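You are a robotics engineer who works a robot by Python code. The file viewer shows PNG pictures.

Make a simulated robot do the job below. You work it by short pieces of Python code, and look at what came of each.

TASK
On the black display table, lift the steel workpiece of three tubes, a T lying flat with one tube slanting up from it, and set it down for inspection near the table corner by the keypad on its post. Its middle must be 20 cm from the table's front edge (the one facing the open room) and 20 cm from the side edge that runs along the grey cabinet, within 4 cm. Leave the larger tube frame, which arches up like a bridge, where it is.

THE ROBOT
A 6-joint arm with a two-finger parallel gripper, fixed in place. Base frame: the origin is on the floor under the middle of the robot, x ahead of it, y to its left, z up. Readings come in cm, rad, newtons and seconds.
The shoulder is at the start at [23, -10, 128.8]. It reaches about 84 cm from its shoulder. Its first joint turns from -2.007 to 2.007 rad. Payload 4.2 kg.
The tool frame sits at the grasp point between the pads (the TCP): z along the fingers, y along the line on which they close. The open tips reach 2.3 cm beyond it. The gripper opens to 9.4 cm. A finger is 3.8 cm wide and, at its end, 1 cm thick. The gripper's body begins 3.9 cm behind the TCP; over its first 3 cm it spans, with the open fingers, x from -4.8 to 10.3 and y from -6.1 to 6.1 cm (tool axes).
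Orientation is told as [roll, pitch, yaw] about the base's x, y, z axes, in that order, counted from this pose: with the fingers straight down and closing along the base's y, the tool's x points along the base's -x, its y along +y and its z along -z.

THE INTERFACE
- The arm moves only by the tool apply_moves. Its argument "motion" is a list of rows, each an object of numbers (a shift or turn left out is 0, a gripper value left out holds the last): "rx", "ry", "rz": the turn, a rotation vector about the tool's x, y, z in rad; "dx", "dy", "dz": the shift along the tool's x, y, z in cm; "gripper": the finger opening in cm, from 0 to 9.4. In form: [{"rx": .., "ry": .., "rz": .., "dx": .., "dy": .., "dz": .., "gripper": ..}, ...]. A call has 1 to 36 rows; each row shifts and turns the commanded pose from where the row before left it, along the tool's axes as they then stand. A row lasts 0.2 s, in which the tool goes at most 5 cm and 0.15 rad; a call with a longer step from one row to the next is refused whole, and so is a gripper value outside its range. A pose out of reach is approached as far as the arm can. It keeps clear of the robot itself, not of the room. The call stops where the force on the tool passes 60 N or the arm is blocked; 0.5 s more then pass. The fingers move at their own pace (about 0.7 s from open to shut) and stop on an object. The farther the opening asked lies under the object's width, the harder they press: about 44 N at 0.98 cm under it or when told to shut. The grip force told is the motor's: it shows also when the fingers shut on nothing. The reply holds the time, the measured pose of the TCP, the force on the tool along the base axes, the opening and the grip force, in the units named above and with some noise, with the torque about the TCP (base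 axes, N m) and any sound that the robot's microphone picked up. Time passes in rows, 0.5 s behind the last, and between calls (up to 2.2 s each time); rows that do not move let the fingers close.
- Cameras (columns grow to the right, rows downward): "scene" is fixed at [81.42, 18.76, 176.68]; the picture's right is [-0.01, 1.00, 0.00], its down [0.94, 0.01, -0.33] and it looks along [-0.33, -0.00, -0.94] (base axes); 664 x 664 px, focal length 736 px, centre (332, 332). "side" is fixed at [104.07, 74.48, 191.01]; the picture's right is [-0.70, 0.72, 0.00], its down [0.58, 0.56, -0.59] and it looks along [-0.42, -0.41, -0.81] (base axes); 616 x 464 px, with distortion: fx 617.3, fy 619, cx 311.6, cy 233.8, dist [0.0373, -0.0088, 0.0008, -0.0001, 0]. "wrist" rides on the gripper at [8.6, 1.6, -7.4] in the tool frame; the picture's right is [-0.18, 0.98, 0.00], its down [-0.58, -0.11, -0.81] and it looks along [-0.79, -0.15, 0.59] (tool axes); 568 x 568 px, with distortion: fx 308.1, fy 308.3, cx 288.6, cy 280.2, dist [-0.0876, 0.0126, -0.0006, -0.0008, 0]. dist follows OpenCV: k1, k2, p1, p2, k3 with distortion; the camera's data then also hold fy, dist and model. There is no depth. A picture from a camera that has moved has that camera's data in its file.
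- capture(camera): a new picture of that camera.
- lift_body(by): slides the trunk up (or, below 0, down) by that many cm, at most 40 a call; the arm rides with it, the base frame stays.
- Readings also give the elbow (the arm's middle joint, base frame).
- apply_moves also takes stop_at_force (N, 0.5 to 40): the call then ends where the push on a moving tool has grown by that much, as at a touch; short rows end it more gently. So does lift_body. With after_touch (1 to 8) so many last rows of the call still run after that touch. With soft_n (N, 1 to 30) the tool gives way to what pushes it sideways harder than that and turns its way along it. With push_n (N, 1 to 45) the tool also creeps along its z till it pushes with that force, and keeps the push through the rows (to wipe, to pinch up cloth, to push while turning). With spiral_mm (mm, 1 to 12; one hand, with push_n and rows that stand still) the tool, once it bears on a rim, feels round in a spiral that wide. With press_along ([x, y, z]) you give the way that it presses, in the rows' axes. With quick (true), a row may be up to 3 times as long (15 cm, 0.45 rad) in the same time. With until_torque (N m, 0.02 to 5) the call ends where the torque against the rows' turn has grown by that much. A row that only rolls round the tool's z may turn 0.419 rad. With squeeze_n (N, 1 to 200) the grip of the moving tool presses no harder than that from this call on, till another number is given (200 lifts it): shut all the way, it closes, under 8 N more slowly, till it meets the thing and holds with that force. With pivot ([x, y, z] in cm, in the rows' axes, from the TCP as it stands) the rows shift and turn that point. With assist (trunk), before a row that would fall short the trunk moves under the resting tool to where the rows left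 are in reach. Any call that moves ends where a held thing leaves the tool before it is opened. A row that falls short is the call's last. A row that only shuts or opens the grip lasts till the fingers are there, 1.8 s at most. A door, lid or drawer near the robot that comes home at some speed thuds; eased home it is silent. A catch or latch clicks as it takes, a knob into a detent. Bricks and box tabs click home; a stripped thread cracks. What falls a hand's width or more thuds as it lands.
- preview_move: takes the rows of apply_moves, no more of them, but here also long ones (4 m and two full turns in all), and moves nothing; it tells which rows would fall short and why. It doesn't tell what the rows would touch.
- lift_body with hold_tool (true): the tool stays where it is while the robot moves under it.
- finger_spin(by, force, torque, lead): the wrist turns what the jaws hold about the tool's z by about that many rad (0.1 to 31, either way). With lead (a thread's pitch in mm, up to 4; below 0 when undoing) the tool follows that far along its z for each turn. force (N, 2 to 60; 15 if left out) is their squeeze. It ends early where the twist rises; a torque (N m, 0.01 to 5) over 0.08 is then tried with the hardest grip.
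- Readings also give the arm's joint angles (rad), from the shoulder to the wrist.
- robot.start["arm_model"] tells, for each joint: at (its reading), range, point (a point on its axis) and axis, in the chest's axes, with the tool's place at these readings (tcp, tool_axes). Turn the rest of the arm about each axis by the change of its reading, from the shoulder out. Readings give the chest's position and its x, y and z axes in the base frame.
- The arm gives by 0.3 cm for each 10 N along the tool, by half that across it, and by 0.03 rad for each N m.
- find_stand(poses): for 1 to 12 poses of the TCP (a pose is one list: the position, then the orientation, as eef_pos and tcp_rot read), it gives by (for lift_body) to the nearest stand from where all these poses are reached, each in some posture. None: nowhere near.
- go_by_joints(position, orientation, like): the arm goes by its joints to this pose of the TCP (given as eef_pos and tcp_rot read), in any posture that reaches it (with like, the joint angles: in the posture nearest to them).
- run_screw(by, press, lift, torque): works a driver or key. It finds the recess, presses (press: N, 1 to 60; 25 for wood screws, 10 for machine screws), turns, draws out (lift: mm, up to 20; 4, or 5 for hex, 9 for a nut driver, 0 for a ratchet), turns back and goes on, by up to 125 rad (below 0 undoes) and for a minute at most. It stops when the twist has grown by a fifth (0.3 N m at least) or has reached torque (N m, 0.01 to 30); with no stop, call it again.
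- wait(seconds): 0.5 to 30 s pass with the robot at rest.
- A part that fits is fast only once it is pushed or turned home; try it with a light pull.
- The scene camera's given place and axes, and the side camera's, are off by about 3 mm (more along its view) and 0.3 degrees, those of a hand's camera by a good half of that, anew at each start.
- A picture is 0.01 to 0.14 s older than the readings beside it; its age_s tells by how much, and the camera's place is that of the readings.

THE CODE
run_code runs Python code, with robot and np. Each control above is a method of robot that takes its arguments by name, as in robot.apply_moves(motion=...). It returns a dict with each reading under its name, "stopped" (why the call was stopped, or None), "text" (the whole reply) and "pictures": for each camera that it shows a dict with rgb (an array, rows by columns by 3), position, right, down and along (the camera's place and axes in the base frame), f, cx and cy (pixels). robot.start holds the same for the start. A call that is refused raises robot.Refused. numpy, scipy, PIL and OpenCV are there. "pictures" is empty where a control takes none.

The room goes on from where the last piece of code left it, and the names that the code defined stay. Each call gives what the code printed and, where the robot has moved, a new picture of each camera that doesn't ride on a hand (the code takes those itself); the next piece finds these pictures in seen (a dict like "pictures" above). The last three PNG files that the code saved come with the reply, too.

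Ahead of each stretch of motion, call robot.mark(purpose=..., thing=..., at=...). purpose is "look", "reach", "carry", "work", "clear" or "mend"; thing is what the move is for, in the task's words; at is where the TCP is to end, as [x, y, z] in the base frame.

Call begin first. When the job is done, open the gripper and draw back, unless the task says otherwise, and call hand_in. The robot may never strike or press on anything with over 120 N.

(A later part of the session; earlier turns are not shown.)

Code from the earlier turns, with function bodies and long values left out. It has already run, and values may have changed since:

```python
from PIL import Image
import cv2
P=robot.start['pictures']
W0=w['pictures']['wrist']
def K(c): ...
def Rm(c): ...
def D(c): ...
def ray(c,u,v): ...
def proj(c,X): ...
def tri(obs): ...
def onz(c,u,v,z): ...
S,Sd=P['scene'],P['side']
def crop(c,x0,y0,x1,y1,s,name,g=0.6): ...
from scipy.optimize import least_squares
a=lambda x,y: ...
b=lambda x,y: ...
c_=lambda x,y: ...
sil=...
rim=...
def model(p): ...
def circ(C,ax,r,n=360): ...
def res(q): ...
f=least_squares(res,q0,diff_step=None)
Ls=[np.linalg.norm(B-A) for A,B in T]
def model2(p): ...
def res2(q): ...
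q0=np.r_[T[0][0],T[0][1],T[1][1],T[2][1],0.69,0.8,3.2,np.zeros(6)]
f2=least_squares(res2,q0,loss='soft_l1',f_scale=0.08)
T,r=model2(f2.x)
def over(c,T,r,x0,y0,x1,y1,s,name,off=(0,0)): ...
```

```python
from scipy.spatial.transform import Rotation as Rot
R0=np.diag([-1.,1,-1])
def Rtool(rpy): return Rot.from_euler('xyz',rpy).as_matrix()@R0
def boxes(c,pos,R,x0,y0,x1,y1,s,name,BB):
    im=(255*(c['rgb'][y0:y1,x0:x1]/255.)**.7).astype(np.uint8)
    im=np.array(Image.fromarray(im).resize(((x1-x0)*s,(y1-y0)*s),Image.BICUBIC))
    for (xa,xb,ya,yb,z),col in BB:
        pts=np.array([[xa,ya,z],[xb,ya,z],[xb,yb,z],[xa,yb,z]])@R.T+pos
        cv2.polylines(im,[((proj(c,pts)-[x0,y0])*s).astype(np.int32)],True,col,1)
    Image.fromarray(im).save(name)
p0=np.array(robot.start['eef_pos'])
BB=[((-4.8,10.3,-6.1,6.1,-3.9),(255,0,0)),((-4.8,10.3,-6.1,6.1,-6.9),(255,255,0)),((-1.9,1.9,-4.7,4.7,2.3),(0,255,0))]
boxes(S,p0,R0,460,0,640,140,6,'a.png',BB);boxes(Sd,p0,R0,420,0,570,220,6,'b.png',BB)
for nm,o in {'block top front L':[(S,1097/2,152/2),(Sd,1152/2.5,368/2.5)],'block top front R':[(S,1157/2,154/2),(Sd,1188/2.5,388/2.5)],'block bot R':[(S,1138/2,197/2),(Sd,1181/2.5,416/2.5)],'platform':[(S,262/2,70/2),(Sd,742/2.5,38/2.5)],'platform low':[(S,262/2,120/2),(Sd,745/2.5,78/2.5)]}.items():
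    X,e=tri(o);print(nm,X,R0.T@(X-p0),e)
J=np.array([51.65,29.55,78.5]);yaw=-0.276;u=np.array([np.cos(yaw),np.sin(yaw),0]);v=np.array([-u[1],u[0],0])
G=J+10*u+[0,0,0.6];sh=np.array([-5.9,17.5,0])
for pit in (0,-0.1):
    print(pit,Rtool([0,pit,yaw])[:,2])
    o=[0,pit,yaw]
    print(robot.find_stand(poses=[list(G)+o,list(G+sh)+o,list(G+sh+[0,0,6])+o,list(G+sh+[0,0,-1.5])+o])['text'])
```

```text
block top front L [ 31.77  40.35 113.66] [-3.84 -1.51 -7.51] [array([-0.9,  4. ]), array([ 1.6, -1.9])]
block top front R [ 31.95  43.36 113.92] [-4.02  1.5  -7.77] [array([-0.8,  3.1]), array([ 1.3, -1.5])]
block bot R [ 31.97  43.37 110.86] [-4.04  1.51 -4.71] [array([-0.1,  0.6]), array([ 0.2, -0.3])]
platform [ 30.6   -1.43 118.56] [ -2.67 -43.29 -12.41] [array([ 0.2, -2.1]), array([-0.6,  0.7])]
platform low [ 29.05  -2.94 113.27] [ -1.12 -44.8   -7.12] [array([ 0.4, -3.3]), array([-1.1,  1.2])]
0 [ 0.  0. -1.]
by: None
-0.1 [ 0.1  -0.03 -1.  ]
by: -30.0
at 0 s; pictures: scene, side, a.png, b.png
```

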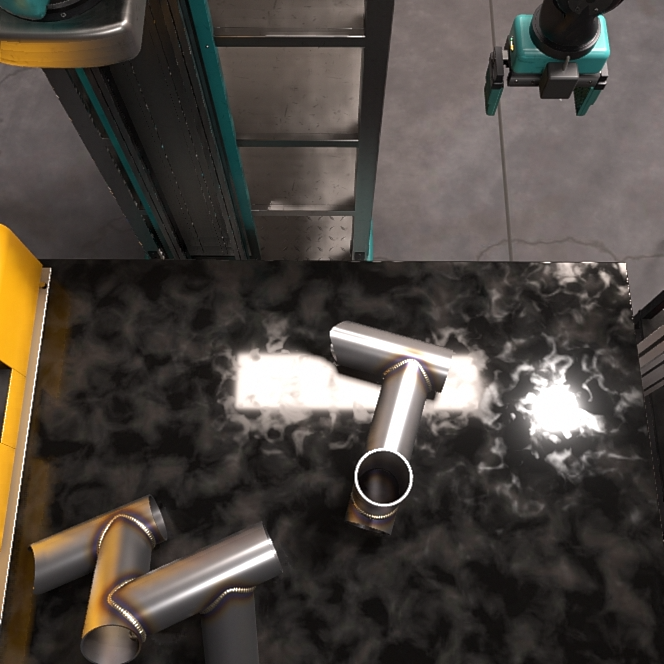

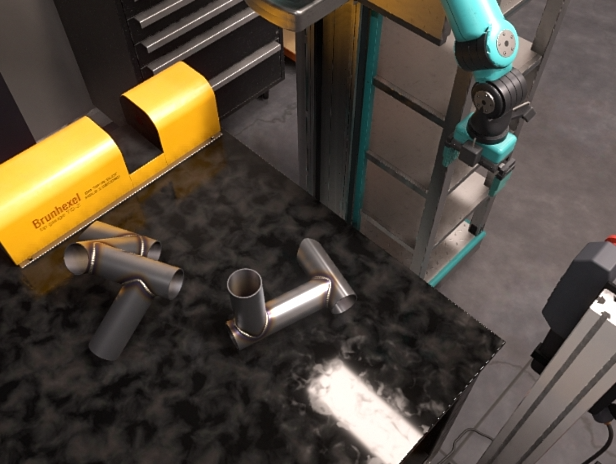

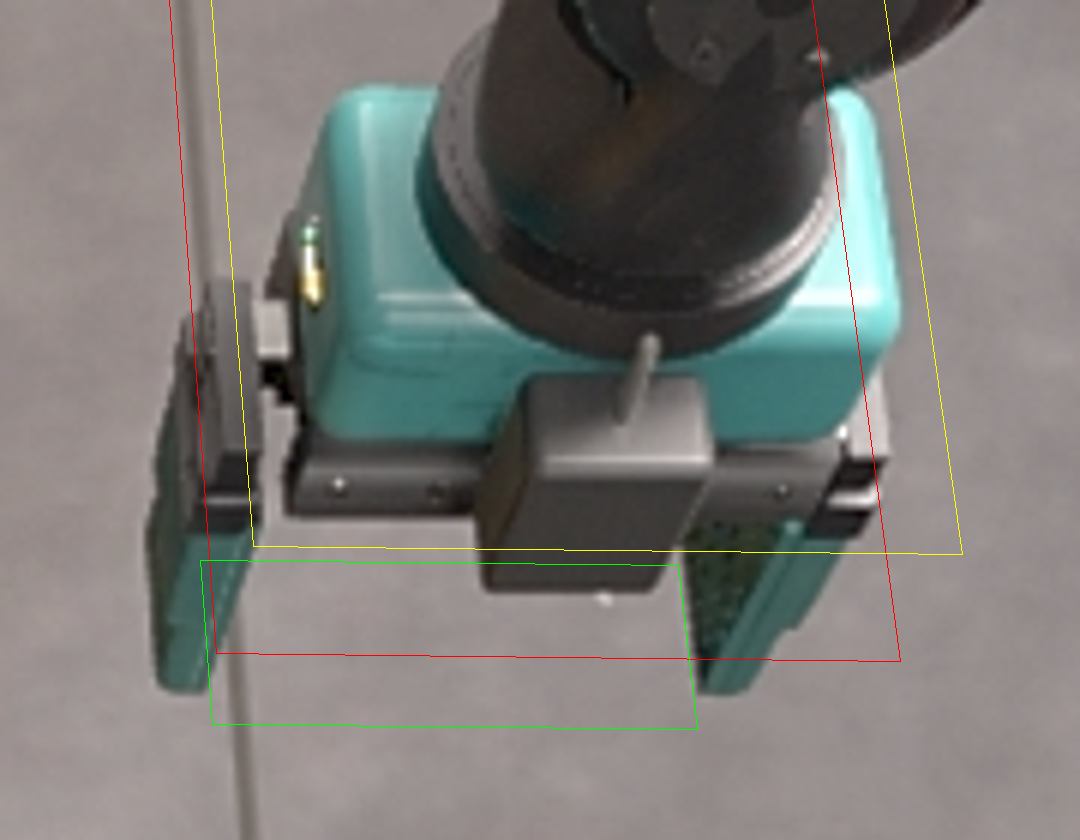

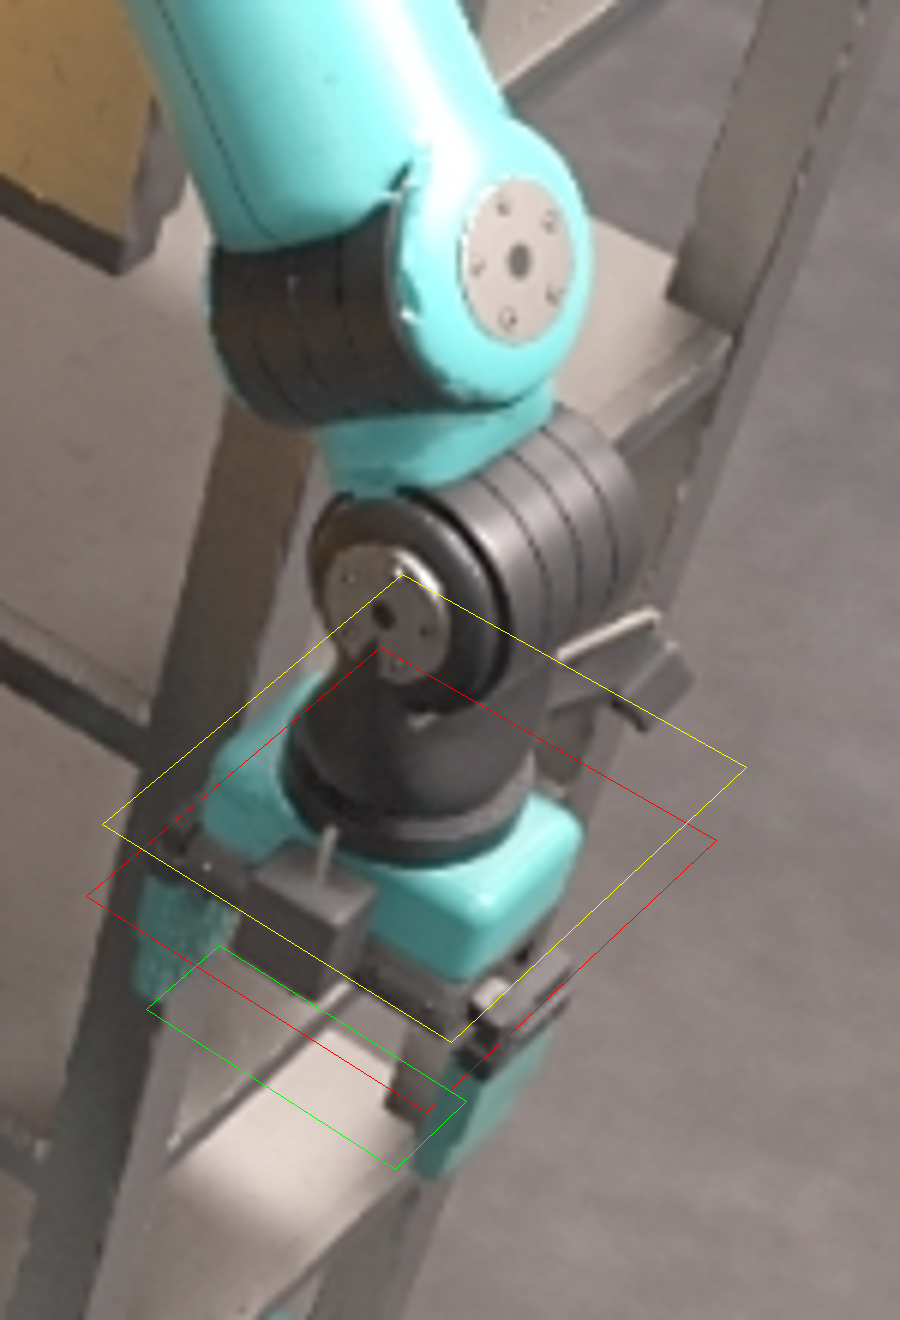

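```python
from scipy.spatial.transform import Slerp
def rows_from(poses,p,R,grip=None):
    out=[]
    for i,(q,Q) in enumerate(poses):
        d=R.T@(q-p);w=Rot.from_matrix(R.T@Q).as_rotvec()
        row=dict(dx=float(d[0]),dy=float(d[1]),dz=float(d[2]),rx=float(w[0]),ry=float(w[1]),rz=float(w[2]))
        if grip is not None: row['gripper']=grip
        out.append(row);p,R=q,Q
    return out
def line(p,R,q,Q,n):
    sl=Slerp([0,1],Rot.from_matrix([R,Q]));t=np.arange(1,n+1)/n;s=t*t*(3-2*t)
    return [(p+(q-p)*k,sl(k).as_matrix()) for k in s]
def pose(r): return np.array(r['eef_pos'],float),Rtool(r['tcp_rot'])
pit=-0.2
Rg=Rtool([0,pit,yaw]);G=J+10.4*u+[0,0,0.6]
Gd=np.array([55.1,44.6,G[2]])
print(G,robot.find_stand(poses=[list(G)+[0,pit,yaw],list(Gd)+[0,pit,0],list(Gd+[0,0,6])+[0,pit,0],list(Gd+[0.5,0.5,-1.5])+[0,pit,0]])['text'])
pre=G-9*Rg[:,2];up=pre+[0,0,22];print(pre,up)
p,R=pose(robot.start)
m1=rows_from(line(p,R,up,Rg,13),p,R)
print(robot.preview_move(motion=m1)['text'])
print('gauge top',tri([(S,0,226),(Sd,530/2.5,205/2.5)]))
```

```text
[61.66 26.72 79.1 ] by: -30.0
[59.94 27.2  87.92] [ 59.94  27.2  109.92]
would fall short: row 2, 3, 4, 5, 6, 7, 8 (row 2: the arm would meet the robot's body; short by 1.2 cm and 0.017 rad; another posture of the arm reaches the last pose; with assist the robot looks for a place from which the rows are in reach)
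gauge top (array([ 38.28, -23.47,  93.6 ]), [array([ 1.6, -4.6]), array([-2.2,  1.3])])
at 0 s; pictures: scene, side
```

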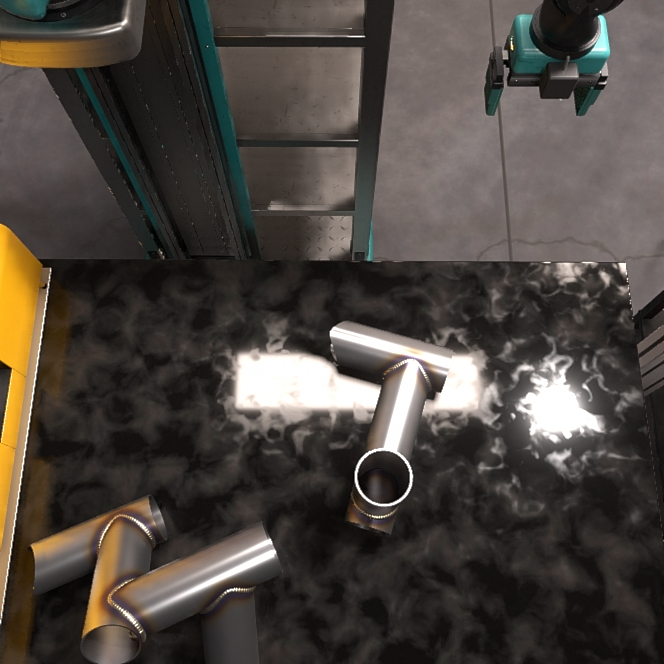

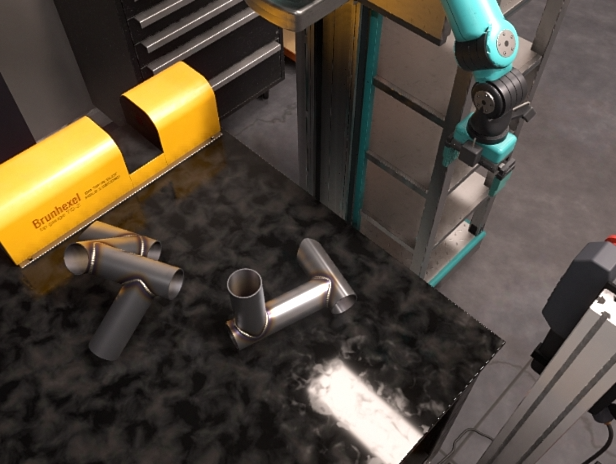

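```python
AM=robot.start['arm_model']
def fk(q):
    M=np.eye(3);t=np.zeros(3);pts=[]
    for i in range(7):
        pt=np.array(AM['point'][i]);ax=np.array(AM['axis'][i]);pts.append(M@pt+t)
        Q=Rot.from_rotvec(ax*(q[i]-AM['at'][i])).as_matrix()
        t=t+M@(pt-Q@pt);M=M@Q
    return M@np.array(AM['tcp'])+t,M@np.array(AM['tool_axes']).T,pts
def ik(p,R,cz):
    ch=np.array([23.05,0,cz])
    def f(q):
        a_,b_,_=fk(q);return np.r_[a_+ch-p,20*Rot.from_matrix(b_.T@R).as_rotvec(),q[2]]
    s=least_squares(f,np.array(AM['at'])+[.4,0,0,0,0,0,-.4]);return s.x,round(s.cost,3)
for by in (-20,-24,-27,-30):
    print(by,ik(G,Rg,128.75+by),ik(Gd,Rtool([0,pit,0]),128.75+by),ik(Gd,Rg,128.75+by))
def arc(p,R,q,Q,n,bulge=0,zp=1):
    c=np.array([23,-10.]);sl=Slerp([0,1],Rot.from_matrix([R,Q]));t=np.arange(1,n+1)/n;s=t*t*(3-2*t)
    r0,r1=np.linalg.norm(p[:2]-c),np.linalg.norm(q[:2]-c);a0,a1=np.arctan2(*(p[:2]-c)[::-1]),np.arctan2(*(q[:2]-c)[::-1])
    o=[]
    for k in s:
        rr=r0+(r1-r0)*k+bulge*np.sin(np.pi*k);aa=a0+(a1-a0)*k
        o.append((np.array([c[0]+rr*np.cos(aa),c[1]+rr*np.sin(aa),p[2]+(q[2]-p[2])*k**zp]),sl(k**zp).as_matrix()))
    return o
for dz in (22,27,30):
  for bl,zp in ((0,1),(0,2),(2,1)):
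    print(dz,bl,zp,robot.preview_move(motion=rows_from(arc(p,R,pre+[0,0,dz],Rg,13,bl,zp),p,R))['text'])
```

```text
-20 (array([-0.85,  1.1 , -0.  ,  1.51,  0.2 ,  0.43,  1.03]), np.float64(0.0)) (array([-1.12,  1.37, -0.  ,  0.86,  0.26,  0.81,  0.92]), np.float64(0.0)) (array([-1.13,  1.41, -0.  ,  0.76,  0.33,  0.91,  1.14]), np.float64(0.0))
-24 (array([-0.85,  1.01, -0.  ,  1.55,  0.2 ,  0.48,  1.02]), np.float64(0.0)) (array([-1.12,  1.27, -0.  ,  0.92,  0.27,  0.84,  0.91]), np.float64(0.0)) (array([-1.13,  1.32, -0.  ,  0.82,  0.34,  0.94,  1.13]), np.float64(0.0))
-27 (array([-0.85,  0.95, -0.  ,  1.57,  0.21,  0.53,  1.01]), np.float64(0.0)) (array([-1.12,  1.21, -0.  ,  0.95,  0.28,  0.87,  0.9 ]), np.float64(0.0)) (array([-1.14,  1.26,  0.  ,  0.85,  0.35,  0.97,  1.11]), np.float64(0.0))
-30 (array([-0.85,  0.88, -0.  ,  1.58,  0.22,  0.58,  1.  ]), np.float64(0.0)) (array([-1.13,  1.16,  0.  ,  0.96,  0.3 ,  0.91,  0.88]), np.float64(0.0)) (array([-1.14,  1.2 , -0.  ,  0.87,  0.38,  1.01,  1.09]), np.float64(0.0))
22 0 1 every row is in reach
22 0 2 every row is in reach
22 2 1 every row is in reach
27 0 1 every row is in reach
27 0 2 every row is in reach
27 2 1 every row is in reach
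30 0 1 would fall short: row 2, 3, 4, 5, 6, 7, 8, 9, 10, 11, 12, 13 (row 2: the arm would meet the robot's body; short by 0.9 cm and 0.0 rad; another posture of the arm reaches the last pose; with assist the robot looks for a place from which the rows are in reach)
30 0 2 every row is in reach
30 2 1 every row is in reach
at 0 s; pictures: scene, side
```

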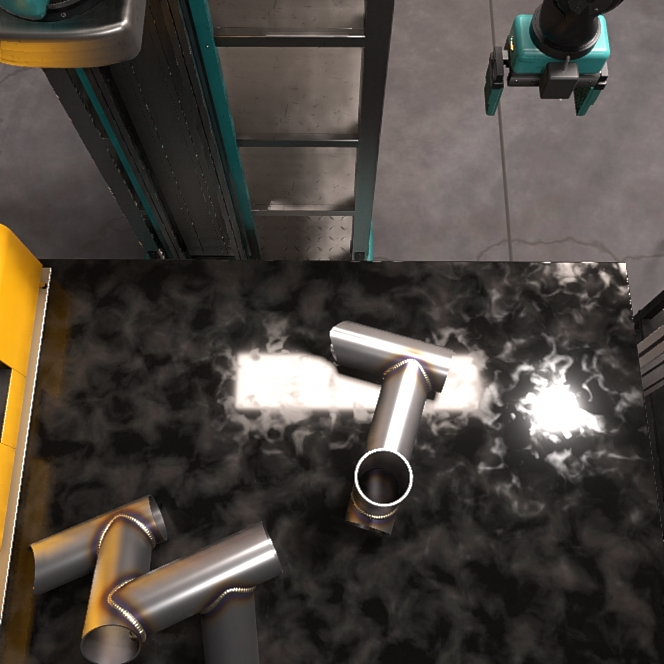

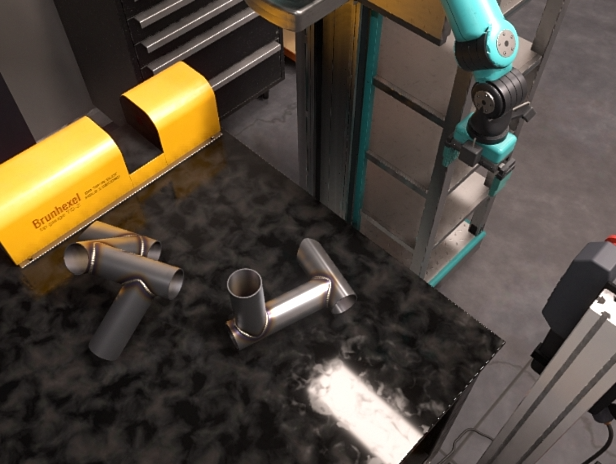

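```python
Rd=Rtool([0,pit,0]);Z=np.array([0,0,22.])
path=arc(p,R,pre+Z,Rg,14,1.5,1.3)
chk=path+[(G+Z,Rg),(G+Z+[0,0,6],Rg),(Gd+Z+[0,0,6],Rd),(Gd+Z+[.5,.5,-1.5],Rd),(Gd+Z-22*Rd[:,2],Rd)]
t=robot.preview_move(motion=rows_from(chk,p,R))['text'];print(t)
if t.startswith('every'):
    robot.mark(purpose='reach',thing='steel workpiece of three tubes',at=G.tolist())
    r1=robot.apply_moves(motion=rows_from(path,p,R));print(r1['text'])
    W1=robot.capture(camera='wrist')['pictures']['wrist']
    over(W1,T,r,0,0,568,568,2,'c.png')
```

```text
every row is in reach
clock: 3.5
eef_pos: [59.8, 27.2, 109.8]
tcp_rot: [0.001, -0.199, -0.276]
force: [0.6, -0.7, 0.0]
ft_torque: [-0.01, 0.01, -0.01]
gripper_width: 9.41
gripper_force: 0.1
joint angles: [-0.881, 0.848, 0.0, 1.627, 0.215, 0.572, 1.031]
elbow: [41.05, 11.85, 149.24]
joints allow a turn about the tool's z of: [1.92, -4.014]
trunk travel left (down, up): [-88.3, 10.7]
chest position: [22.97, 0.08, 128.75]
chest axes: [[1.0, 0.0, -0.0001], [0.0, 1.0, 0.0], [0.0001, 0.0, 1.0]]
at 3 s; pictures: scene, side, c.png
```

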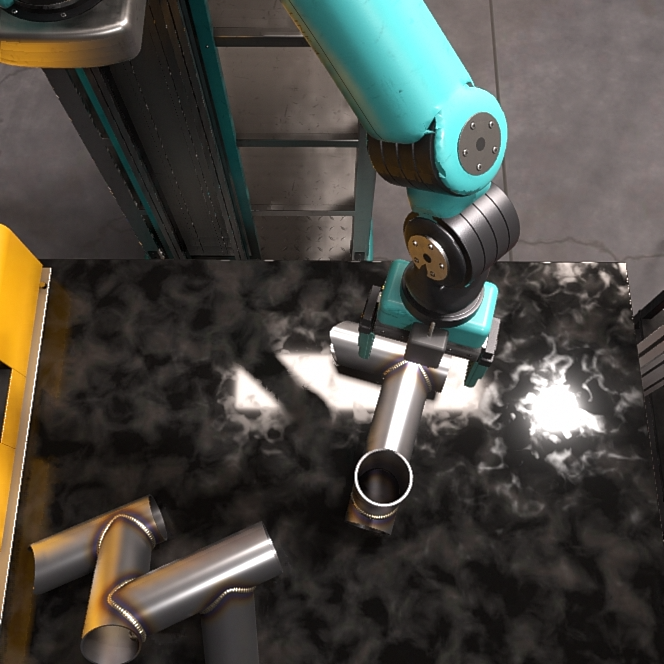

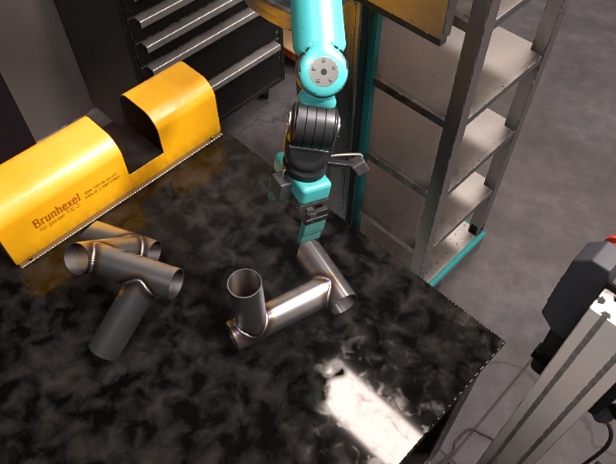

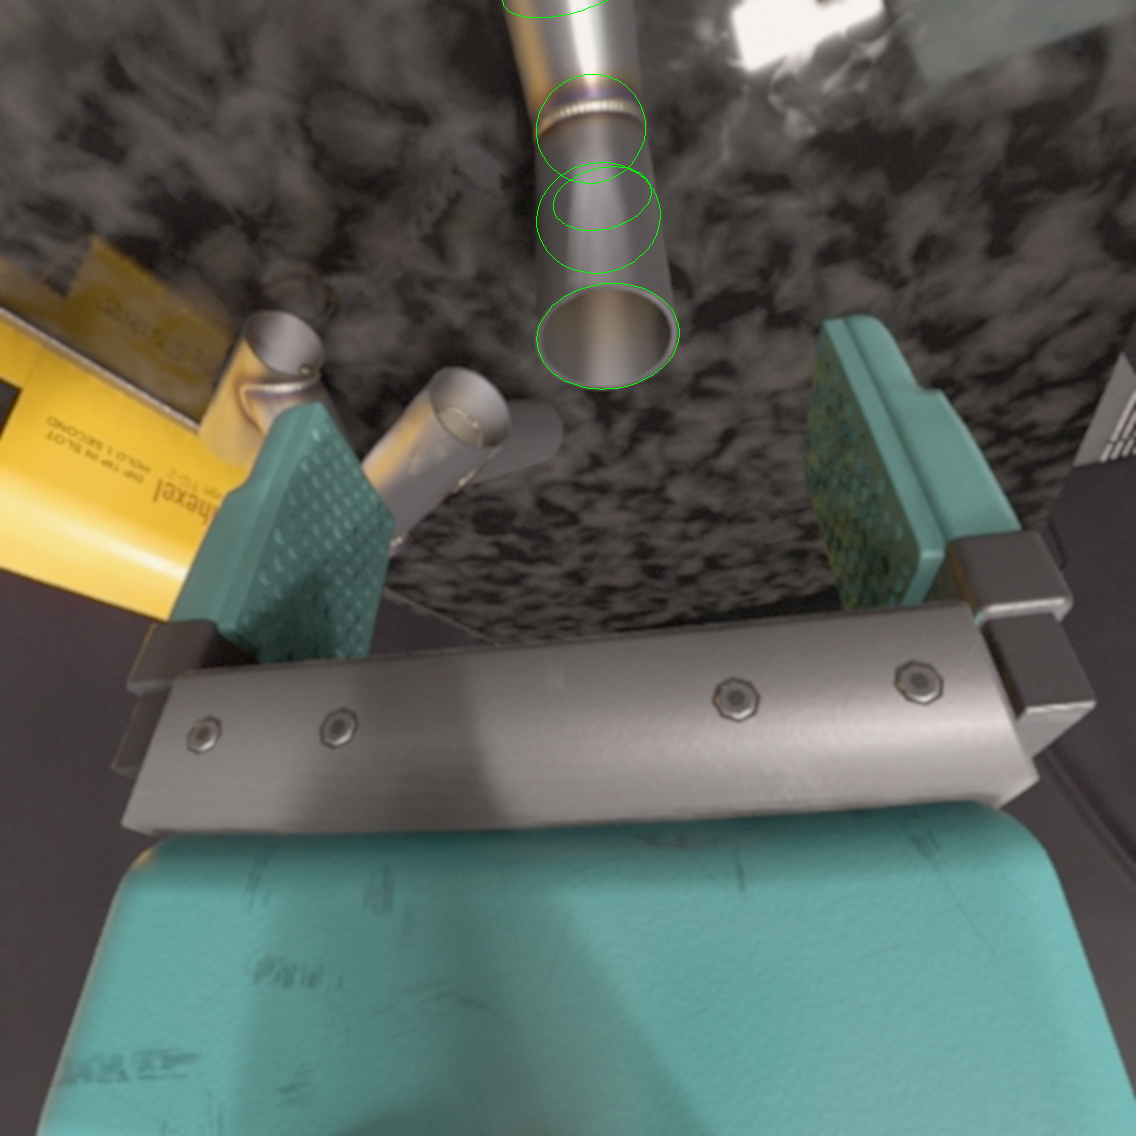

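```python
r2=robot.lift_body(by=-22);print(r2['text'])
W2=robot.capture(camera='wrist')['pictures']['wrist']
over(W2,T[1:],r,0,0,568,568,2,'c.png')
```

```text
clock: 6.7
eef_pos: [59.85, 27.07, 87.9]
tcp_rot: [0.001, -0.199, -0.276]
force: [0.3, 0.4, 0.4]
ft_torque: [0.02, -0.01, 0.0]
gripper_width: 9.41
gripper_force: 0.0
joint angles: [-0.881, 0.848, 0.0, 1.627, 0.215, 0.574, 1.031]
elbow: [41.42, 12.19, 127.51]
trunk travel left (down, up): [-66.3, 32.7]
chest position: [22.98, -0.1, 106.83]
chest axes: [[1.0, 0.0, 0.0], [0.0, 1.0, 0.0], [0.0, 0.0, 1.0]]
at 7 s; pictures: scene, side, c.png
```

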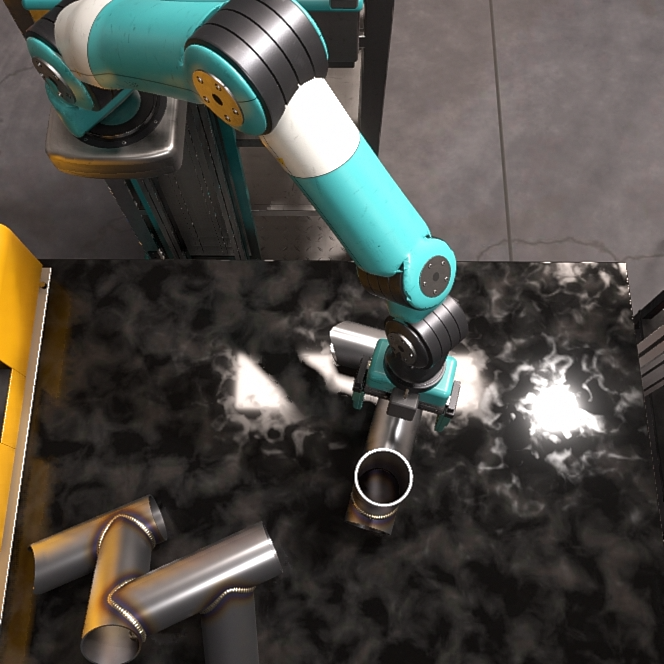

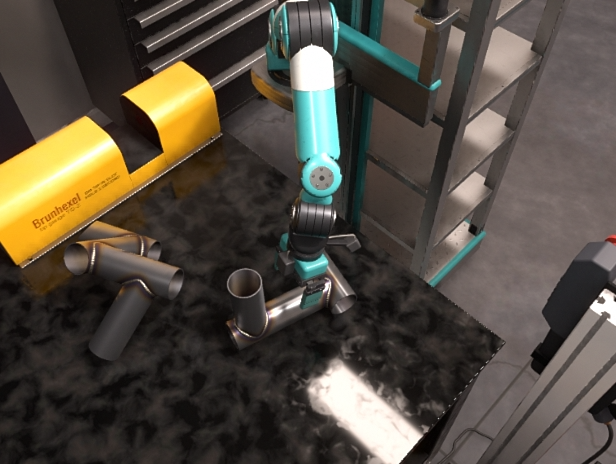

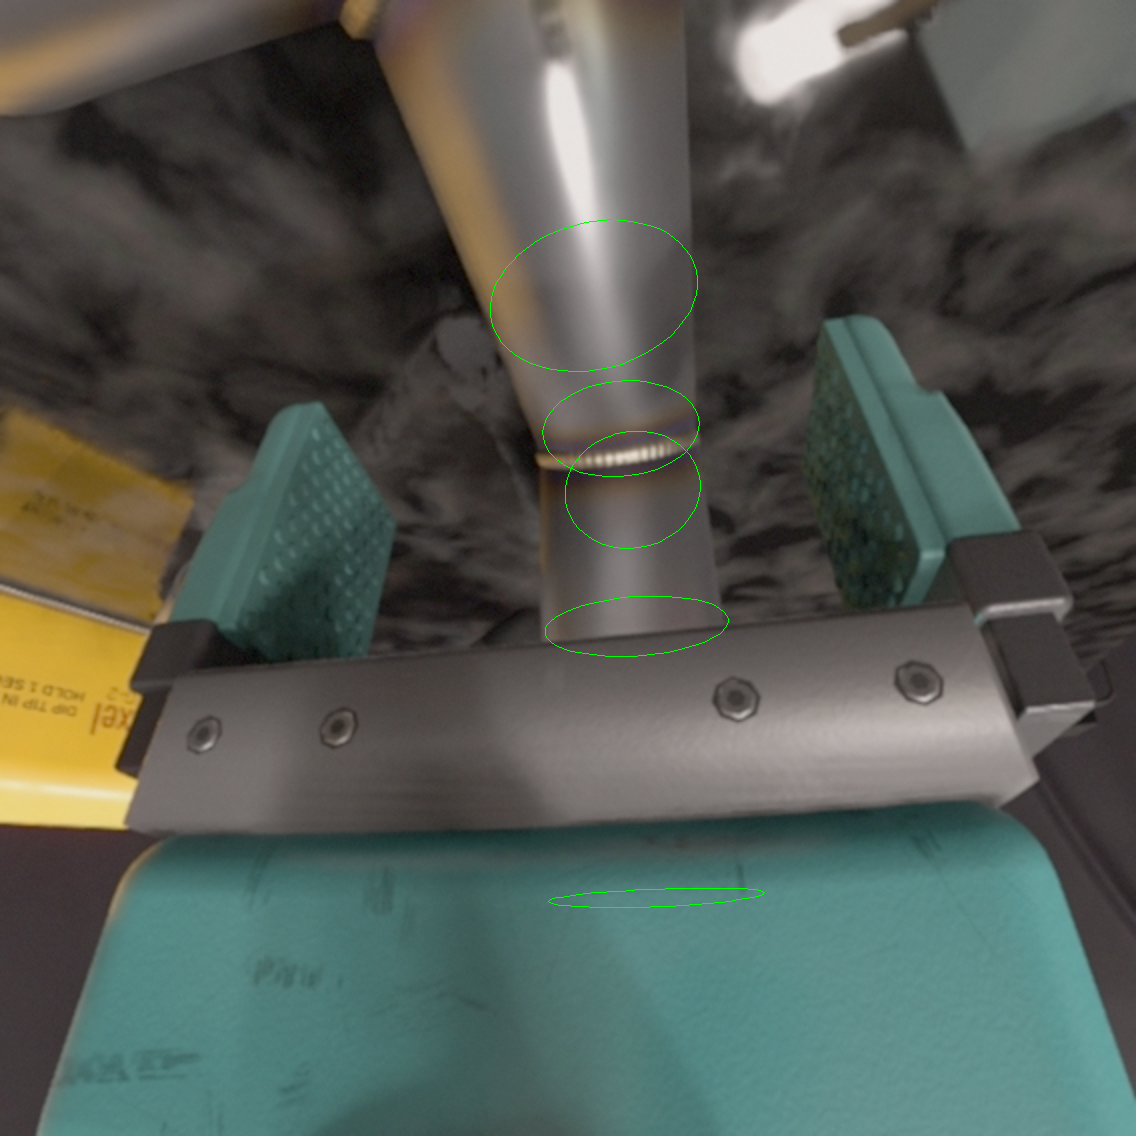

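```python
w1=lambda x,y:(W1,x/2,y/2);w2=lambda x,y:(W2,x/2,y/2)
sil2={0:[o for i,o in enumerate(sil[0]) if i not in(3,8,9)]+[w2(100,95),w2(300,33)],
      1:sil[1]+[w2(385,72),w2(450,226),w2(520,390),w2(685,60),w2(692,230),w2(697,390),w1(505,20),w1(528,100),w1(636,20),w1(642,90)],
      2:sil[2][1:]+[w2(539,510),w2(542,630),w2(704,490),w2(722,620),w1(537,200),w1(536,300),w1(652,160),w1(672,280)]}
rim2={k:v_ for k,v_ in rim.items() if k!=(0,0)};rim2[(2,1)]=rim[(2,1)]+[w1(536,338),w1(610,282),w1(680,335),w1(605,390)]
cams=[S,Sd,W0,W1,W2]
def res3(q):
    p_=q[:13].copy();p_[5]=11.3;off={id(c):q[13+2*i:15+2*i] for i,c in enumerate(cams)}
    T,r=model(p_);R=[]
    for i,l in sil2.items():
        A,B=T[i]
        for c,uu,vv in l:
            o,d=ray(c,uu+off[id(c)][0],vv+off[id(c)][1]);n=np.cross(d,B-A);n/=np.linalg.norm(n);R.append((abs((A-o)@n)-r)*c['f']/np.linalg.norm((A+B)/2-o))
    for (i,e),l in rim2.items():
        C=circ(T[i][e],T[i][1]-T[i][0],r,200)
        for c,uu,vv in l:
            pp=proj(c,C).astype(np.float64);pt=np.array([uu,vv])+off[id(c)]
            a_,b_=pp[:-1],pp[1:];e_=b_-a_;t=np.clip(((pt-a_)*e_).sum(1)/(e_**2).sum(1),0,1);dd=np.linalg.norm(a_+t[:,None]*e_-pt,axis=1);k=dd.argmin()
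            w_=pt-a_[k];R.append(np.sign(e_[k,0]*w_[1]-e_[k,1]*w_[0])*dd[k])
    return np.r_[R,q[13:]*0.25]
f3=least_squares(res3,np.r_[f.x[:13],np.zeros(10)],loss='soft_l1');print(f3.x,np.std(f3.fun),f3.x[3])
```

```text
[52.03 29.42 78.26 -0.27  3.2  38.27  5.06 23.36 19.08 70.2  24.22 94.98
 -0.01 -0.9   3.63 -1.05 -0.05 -0.28 -0.5  -0.45 -0.19  1.35  0.01] 0.46259524902894666 -0.27293460891348537
at 7 s; pictures: none, as the robot has not moved
```

```python
pm=f3.x[:13].copy();pm[5]=11.3;T,r=model(pm)
J=pm[:3];yaw=pm[3];u=np.array([np.cos(yaw),np.sin(yaw),0]);v=np.array([-u[1],u[0],0])
G=J+10.4*u+[0,0,0.55];Rg=Rtool([0,pit,yaw])
p,R=pose(r2)
robot.mark(purpose='reach',thing='steel workpiece of three tubes',at=G.tolist())
r3=robot.apply_moves(motion=rows_from(line(p,R,G,Rg,8),p,R));print(G,r3['text'])
if r3['stopped'] is None and np.linalg.norm(r3['force'])<4:
    r4=robot.apply_moves(motion=[{'gripper':0},{},{}]);print(r4['text'])
W3=robot.capture(camera='wrist')['pictures']['wrist']
Image.fromarray(W3['rgb']).save('c.png')
```

```text
[62.04 26.61 78.81] clock: 8.5
eef_pos: [62.12, 26.73, 78.75]
tcp_rot: [0.001, -0.199, -0.276]
force: [0.2, -0.2, 0.3]
ft_torque: [0.0, -0.02, -0.02]
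gripper_width: 9.41
gripper_force: 0.0
joint angles: [-0.84, 1.073, 0.0, 1.511, 0.197, 0.459, 1.019]
elbow: [44.58, 14.4, 120.2]
joints allow a turn about the tool's z of: [1.92, -4.014]
trunk travel left (down, up): [-66.3, 32.7]
chest position: [22.98, -0.1, 106.82]
chest axes: [[1.0, 0.0, -0.0001], [0.0, 1.0, 0.0], [0.0001, 0.0, 1.0]]
clock: 9.7
eef_pos: [62.2, 26.62, 78.71]
tcp_rot: [-0.001, -0.198, -0.277]
force: [-0.8, -1.0, -0.3]
mean force: [-0.07, -1.12, 0.18]
ft_torque: [0.0, 0.02, -0.03]
gripper_width: 6.21
gripper_force: 44.0
joint angles: [-0.841, 1.073, 0.0, 1.51, 0.201, 0.464, 1.019]
elbow: [44.42, 14.25, 120.08]
joints allow a turn about the tool's z of: [1.92, -4.014]
trunk travel left (down, up): [-66.3, 32.7]
chest position: [22.98, -0.1, 106.82]
chest axes: [[1.0, 0.0, 0.0], [0.0, 1.0, 0.0], [0.0, 0.0, 1.0]]
at 10 s; pictures: scene, side, c.png
```

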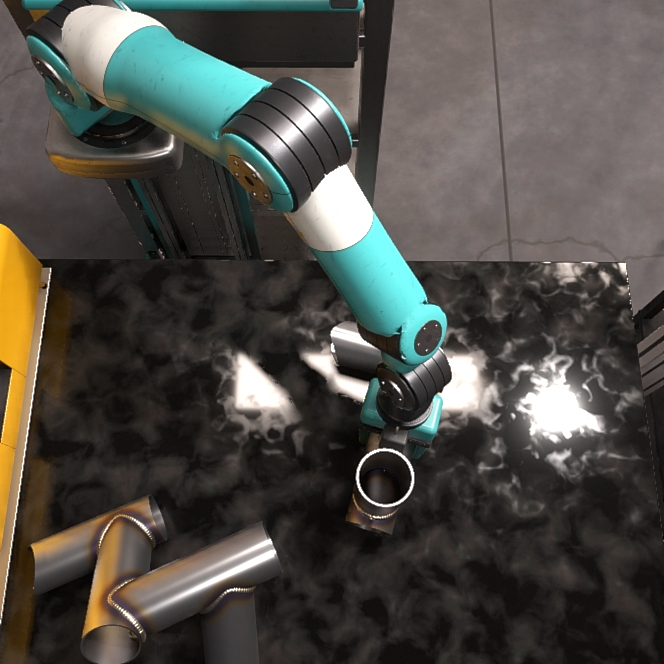

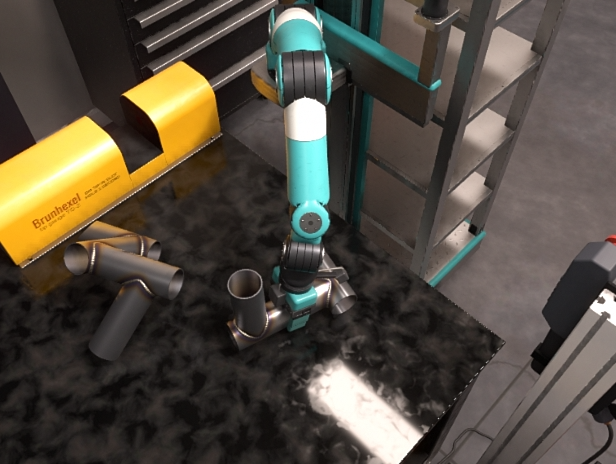

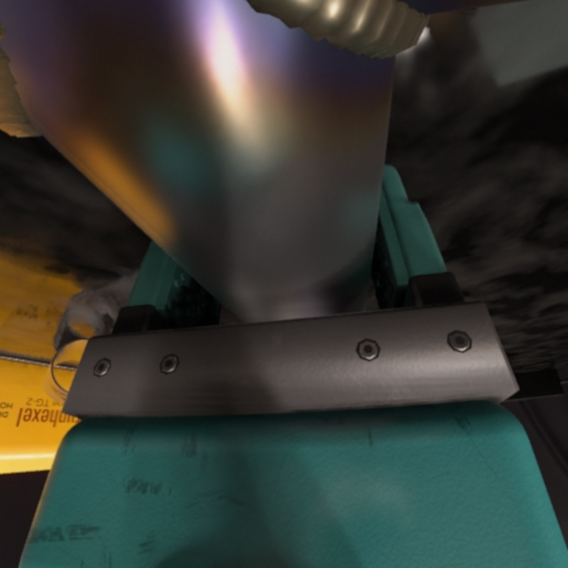

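```python
pG,RG=pose(r4)
Gd=np.array([55.1,44.6,pG[2]])
robot.mark(purpose='carry',thing='steel workpiece of three tubes',at=Gd.tolist())
r5=robot.apply_moves(motion=rows_from(line(pG,RG,pG+[0,0,6.5],RG,7),pG,RG));print(r5['text'])
W4=robot.capture(camera='wrist')['pictures']['wrist']
Image.fromarray(np.hstack([W3['rgb'],W4['rgb']])).save('c.png')
```

```text
clock: 11.8
eef_pos: [62.06, 26.78, 85.32]
tcp_rot: [0.002, -0.202, -0.278]
force: [-0.4, 0.1, 0.4]
ft_torque: [-0.01, 0.03, 0.01]
gripper_width: 0.0
gripper_force: 33.8
joint angles: [-0.846, 0.929, 0.0, 1.56, 0.215, 0.553, 1.002]
elbow: [43.17, 12.47, 125.07]
joints allow a turn about the tool's z of: [1.92, -4.014]
trunk travel left (down, up): [-66.3, 32.7]
chest position: [22.98, -0.1, 106.82]
chest axes: [[1.0, 0.0, -0.0001], [0.0, 1.0, 0.0], [0.0001, 0.0, 1.0]]
stopped in row 7: the held thing left the tool; the commanded pose is now the measured one
at 12 s; pictures: scene, side, c.png
```

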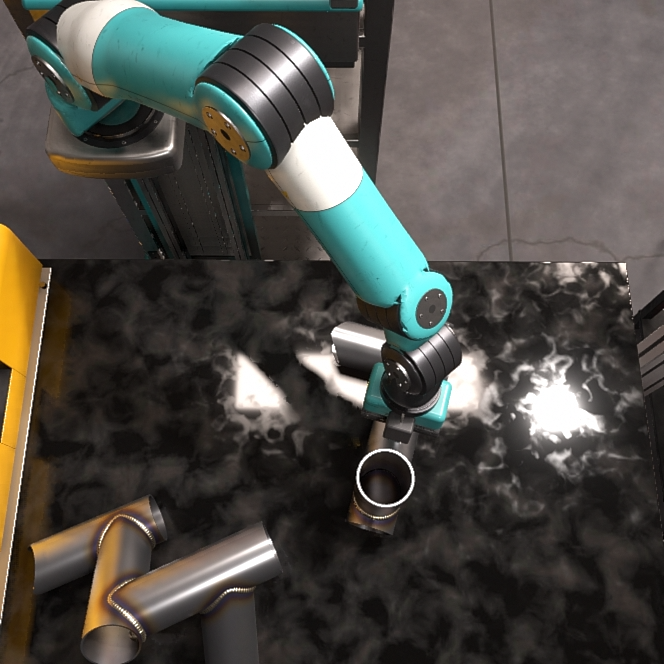

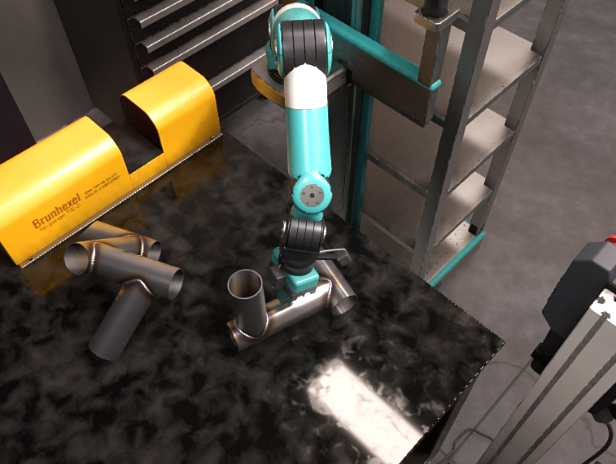

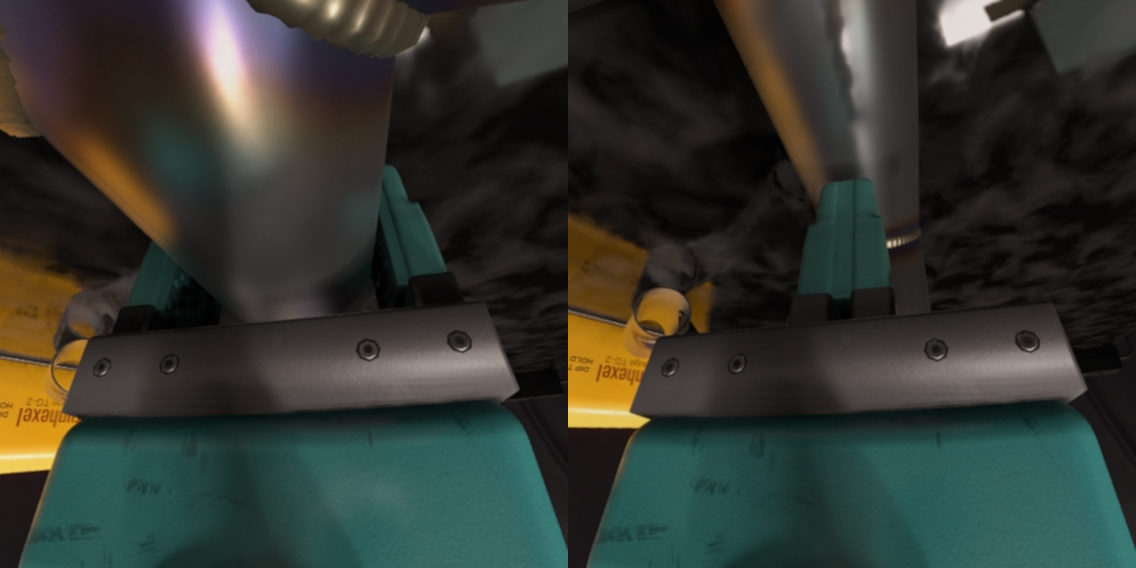

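```python
p2,R2=pose(r2)
def on_tool_y(c,pp,RR,uu,vv,y):
    o,d=ray(c,uu,vv);o=RR.T@(o-pp);d=RR.T@d;return o+d*(y-o[1])/d[1]
for q in [(823,322),(921,555),(900,600),(803,465),(815,370),(845,605)]: print('R',q,on_tool_y(W2,p2,R2,q[0]/2,q[1]/2,4.7))
for q in [(322,403),(237,622),(258,658),(396,522),(368,655)]: print('L',q,on_tool_y(W2,p2,R2,q[0]/2,q[1]/2,-4.7))
over(W4,T[1:],r,0,0,568,568,2,'a.png')
crop(W1,255,125,355,210,10,'b.png',0.8)
over(seen['scene'],T,r,300,300,500,550,5,'c.png',f3.x[13:15])
```

```text
R (823, 322) [1.97 4.7  1.83]
R (921, 555) [ 1.95  4.7  -3.18]
R (900, 600) [ 0.86  4.7  -3.16]
R (803, 465) [-1.59  4.7   1.85]
R (815, 370) [0.88 4.7  1.92]
R (845, 605) [-1.61  4.7  -1.72]
L (322, 403) [ 1.94 -4.7   1.82]
L (237, 622) [ 2.02 -4.7  -3.16]
L (258, 658) [ 1.37 -4.7  -3.41]
L (396, 522) [-1.64 -4.7   1.73]
L (368, 655) [-1.68 -4.7  -1.79]
at 12 s; pictures: a.png, b.png, c.png
```

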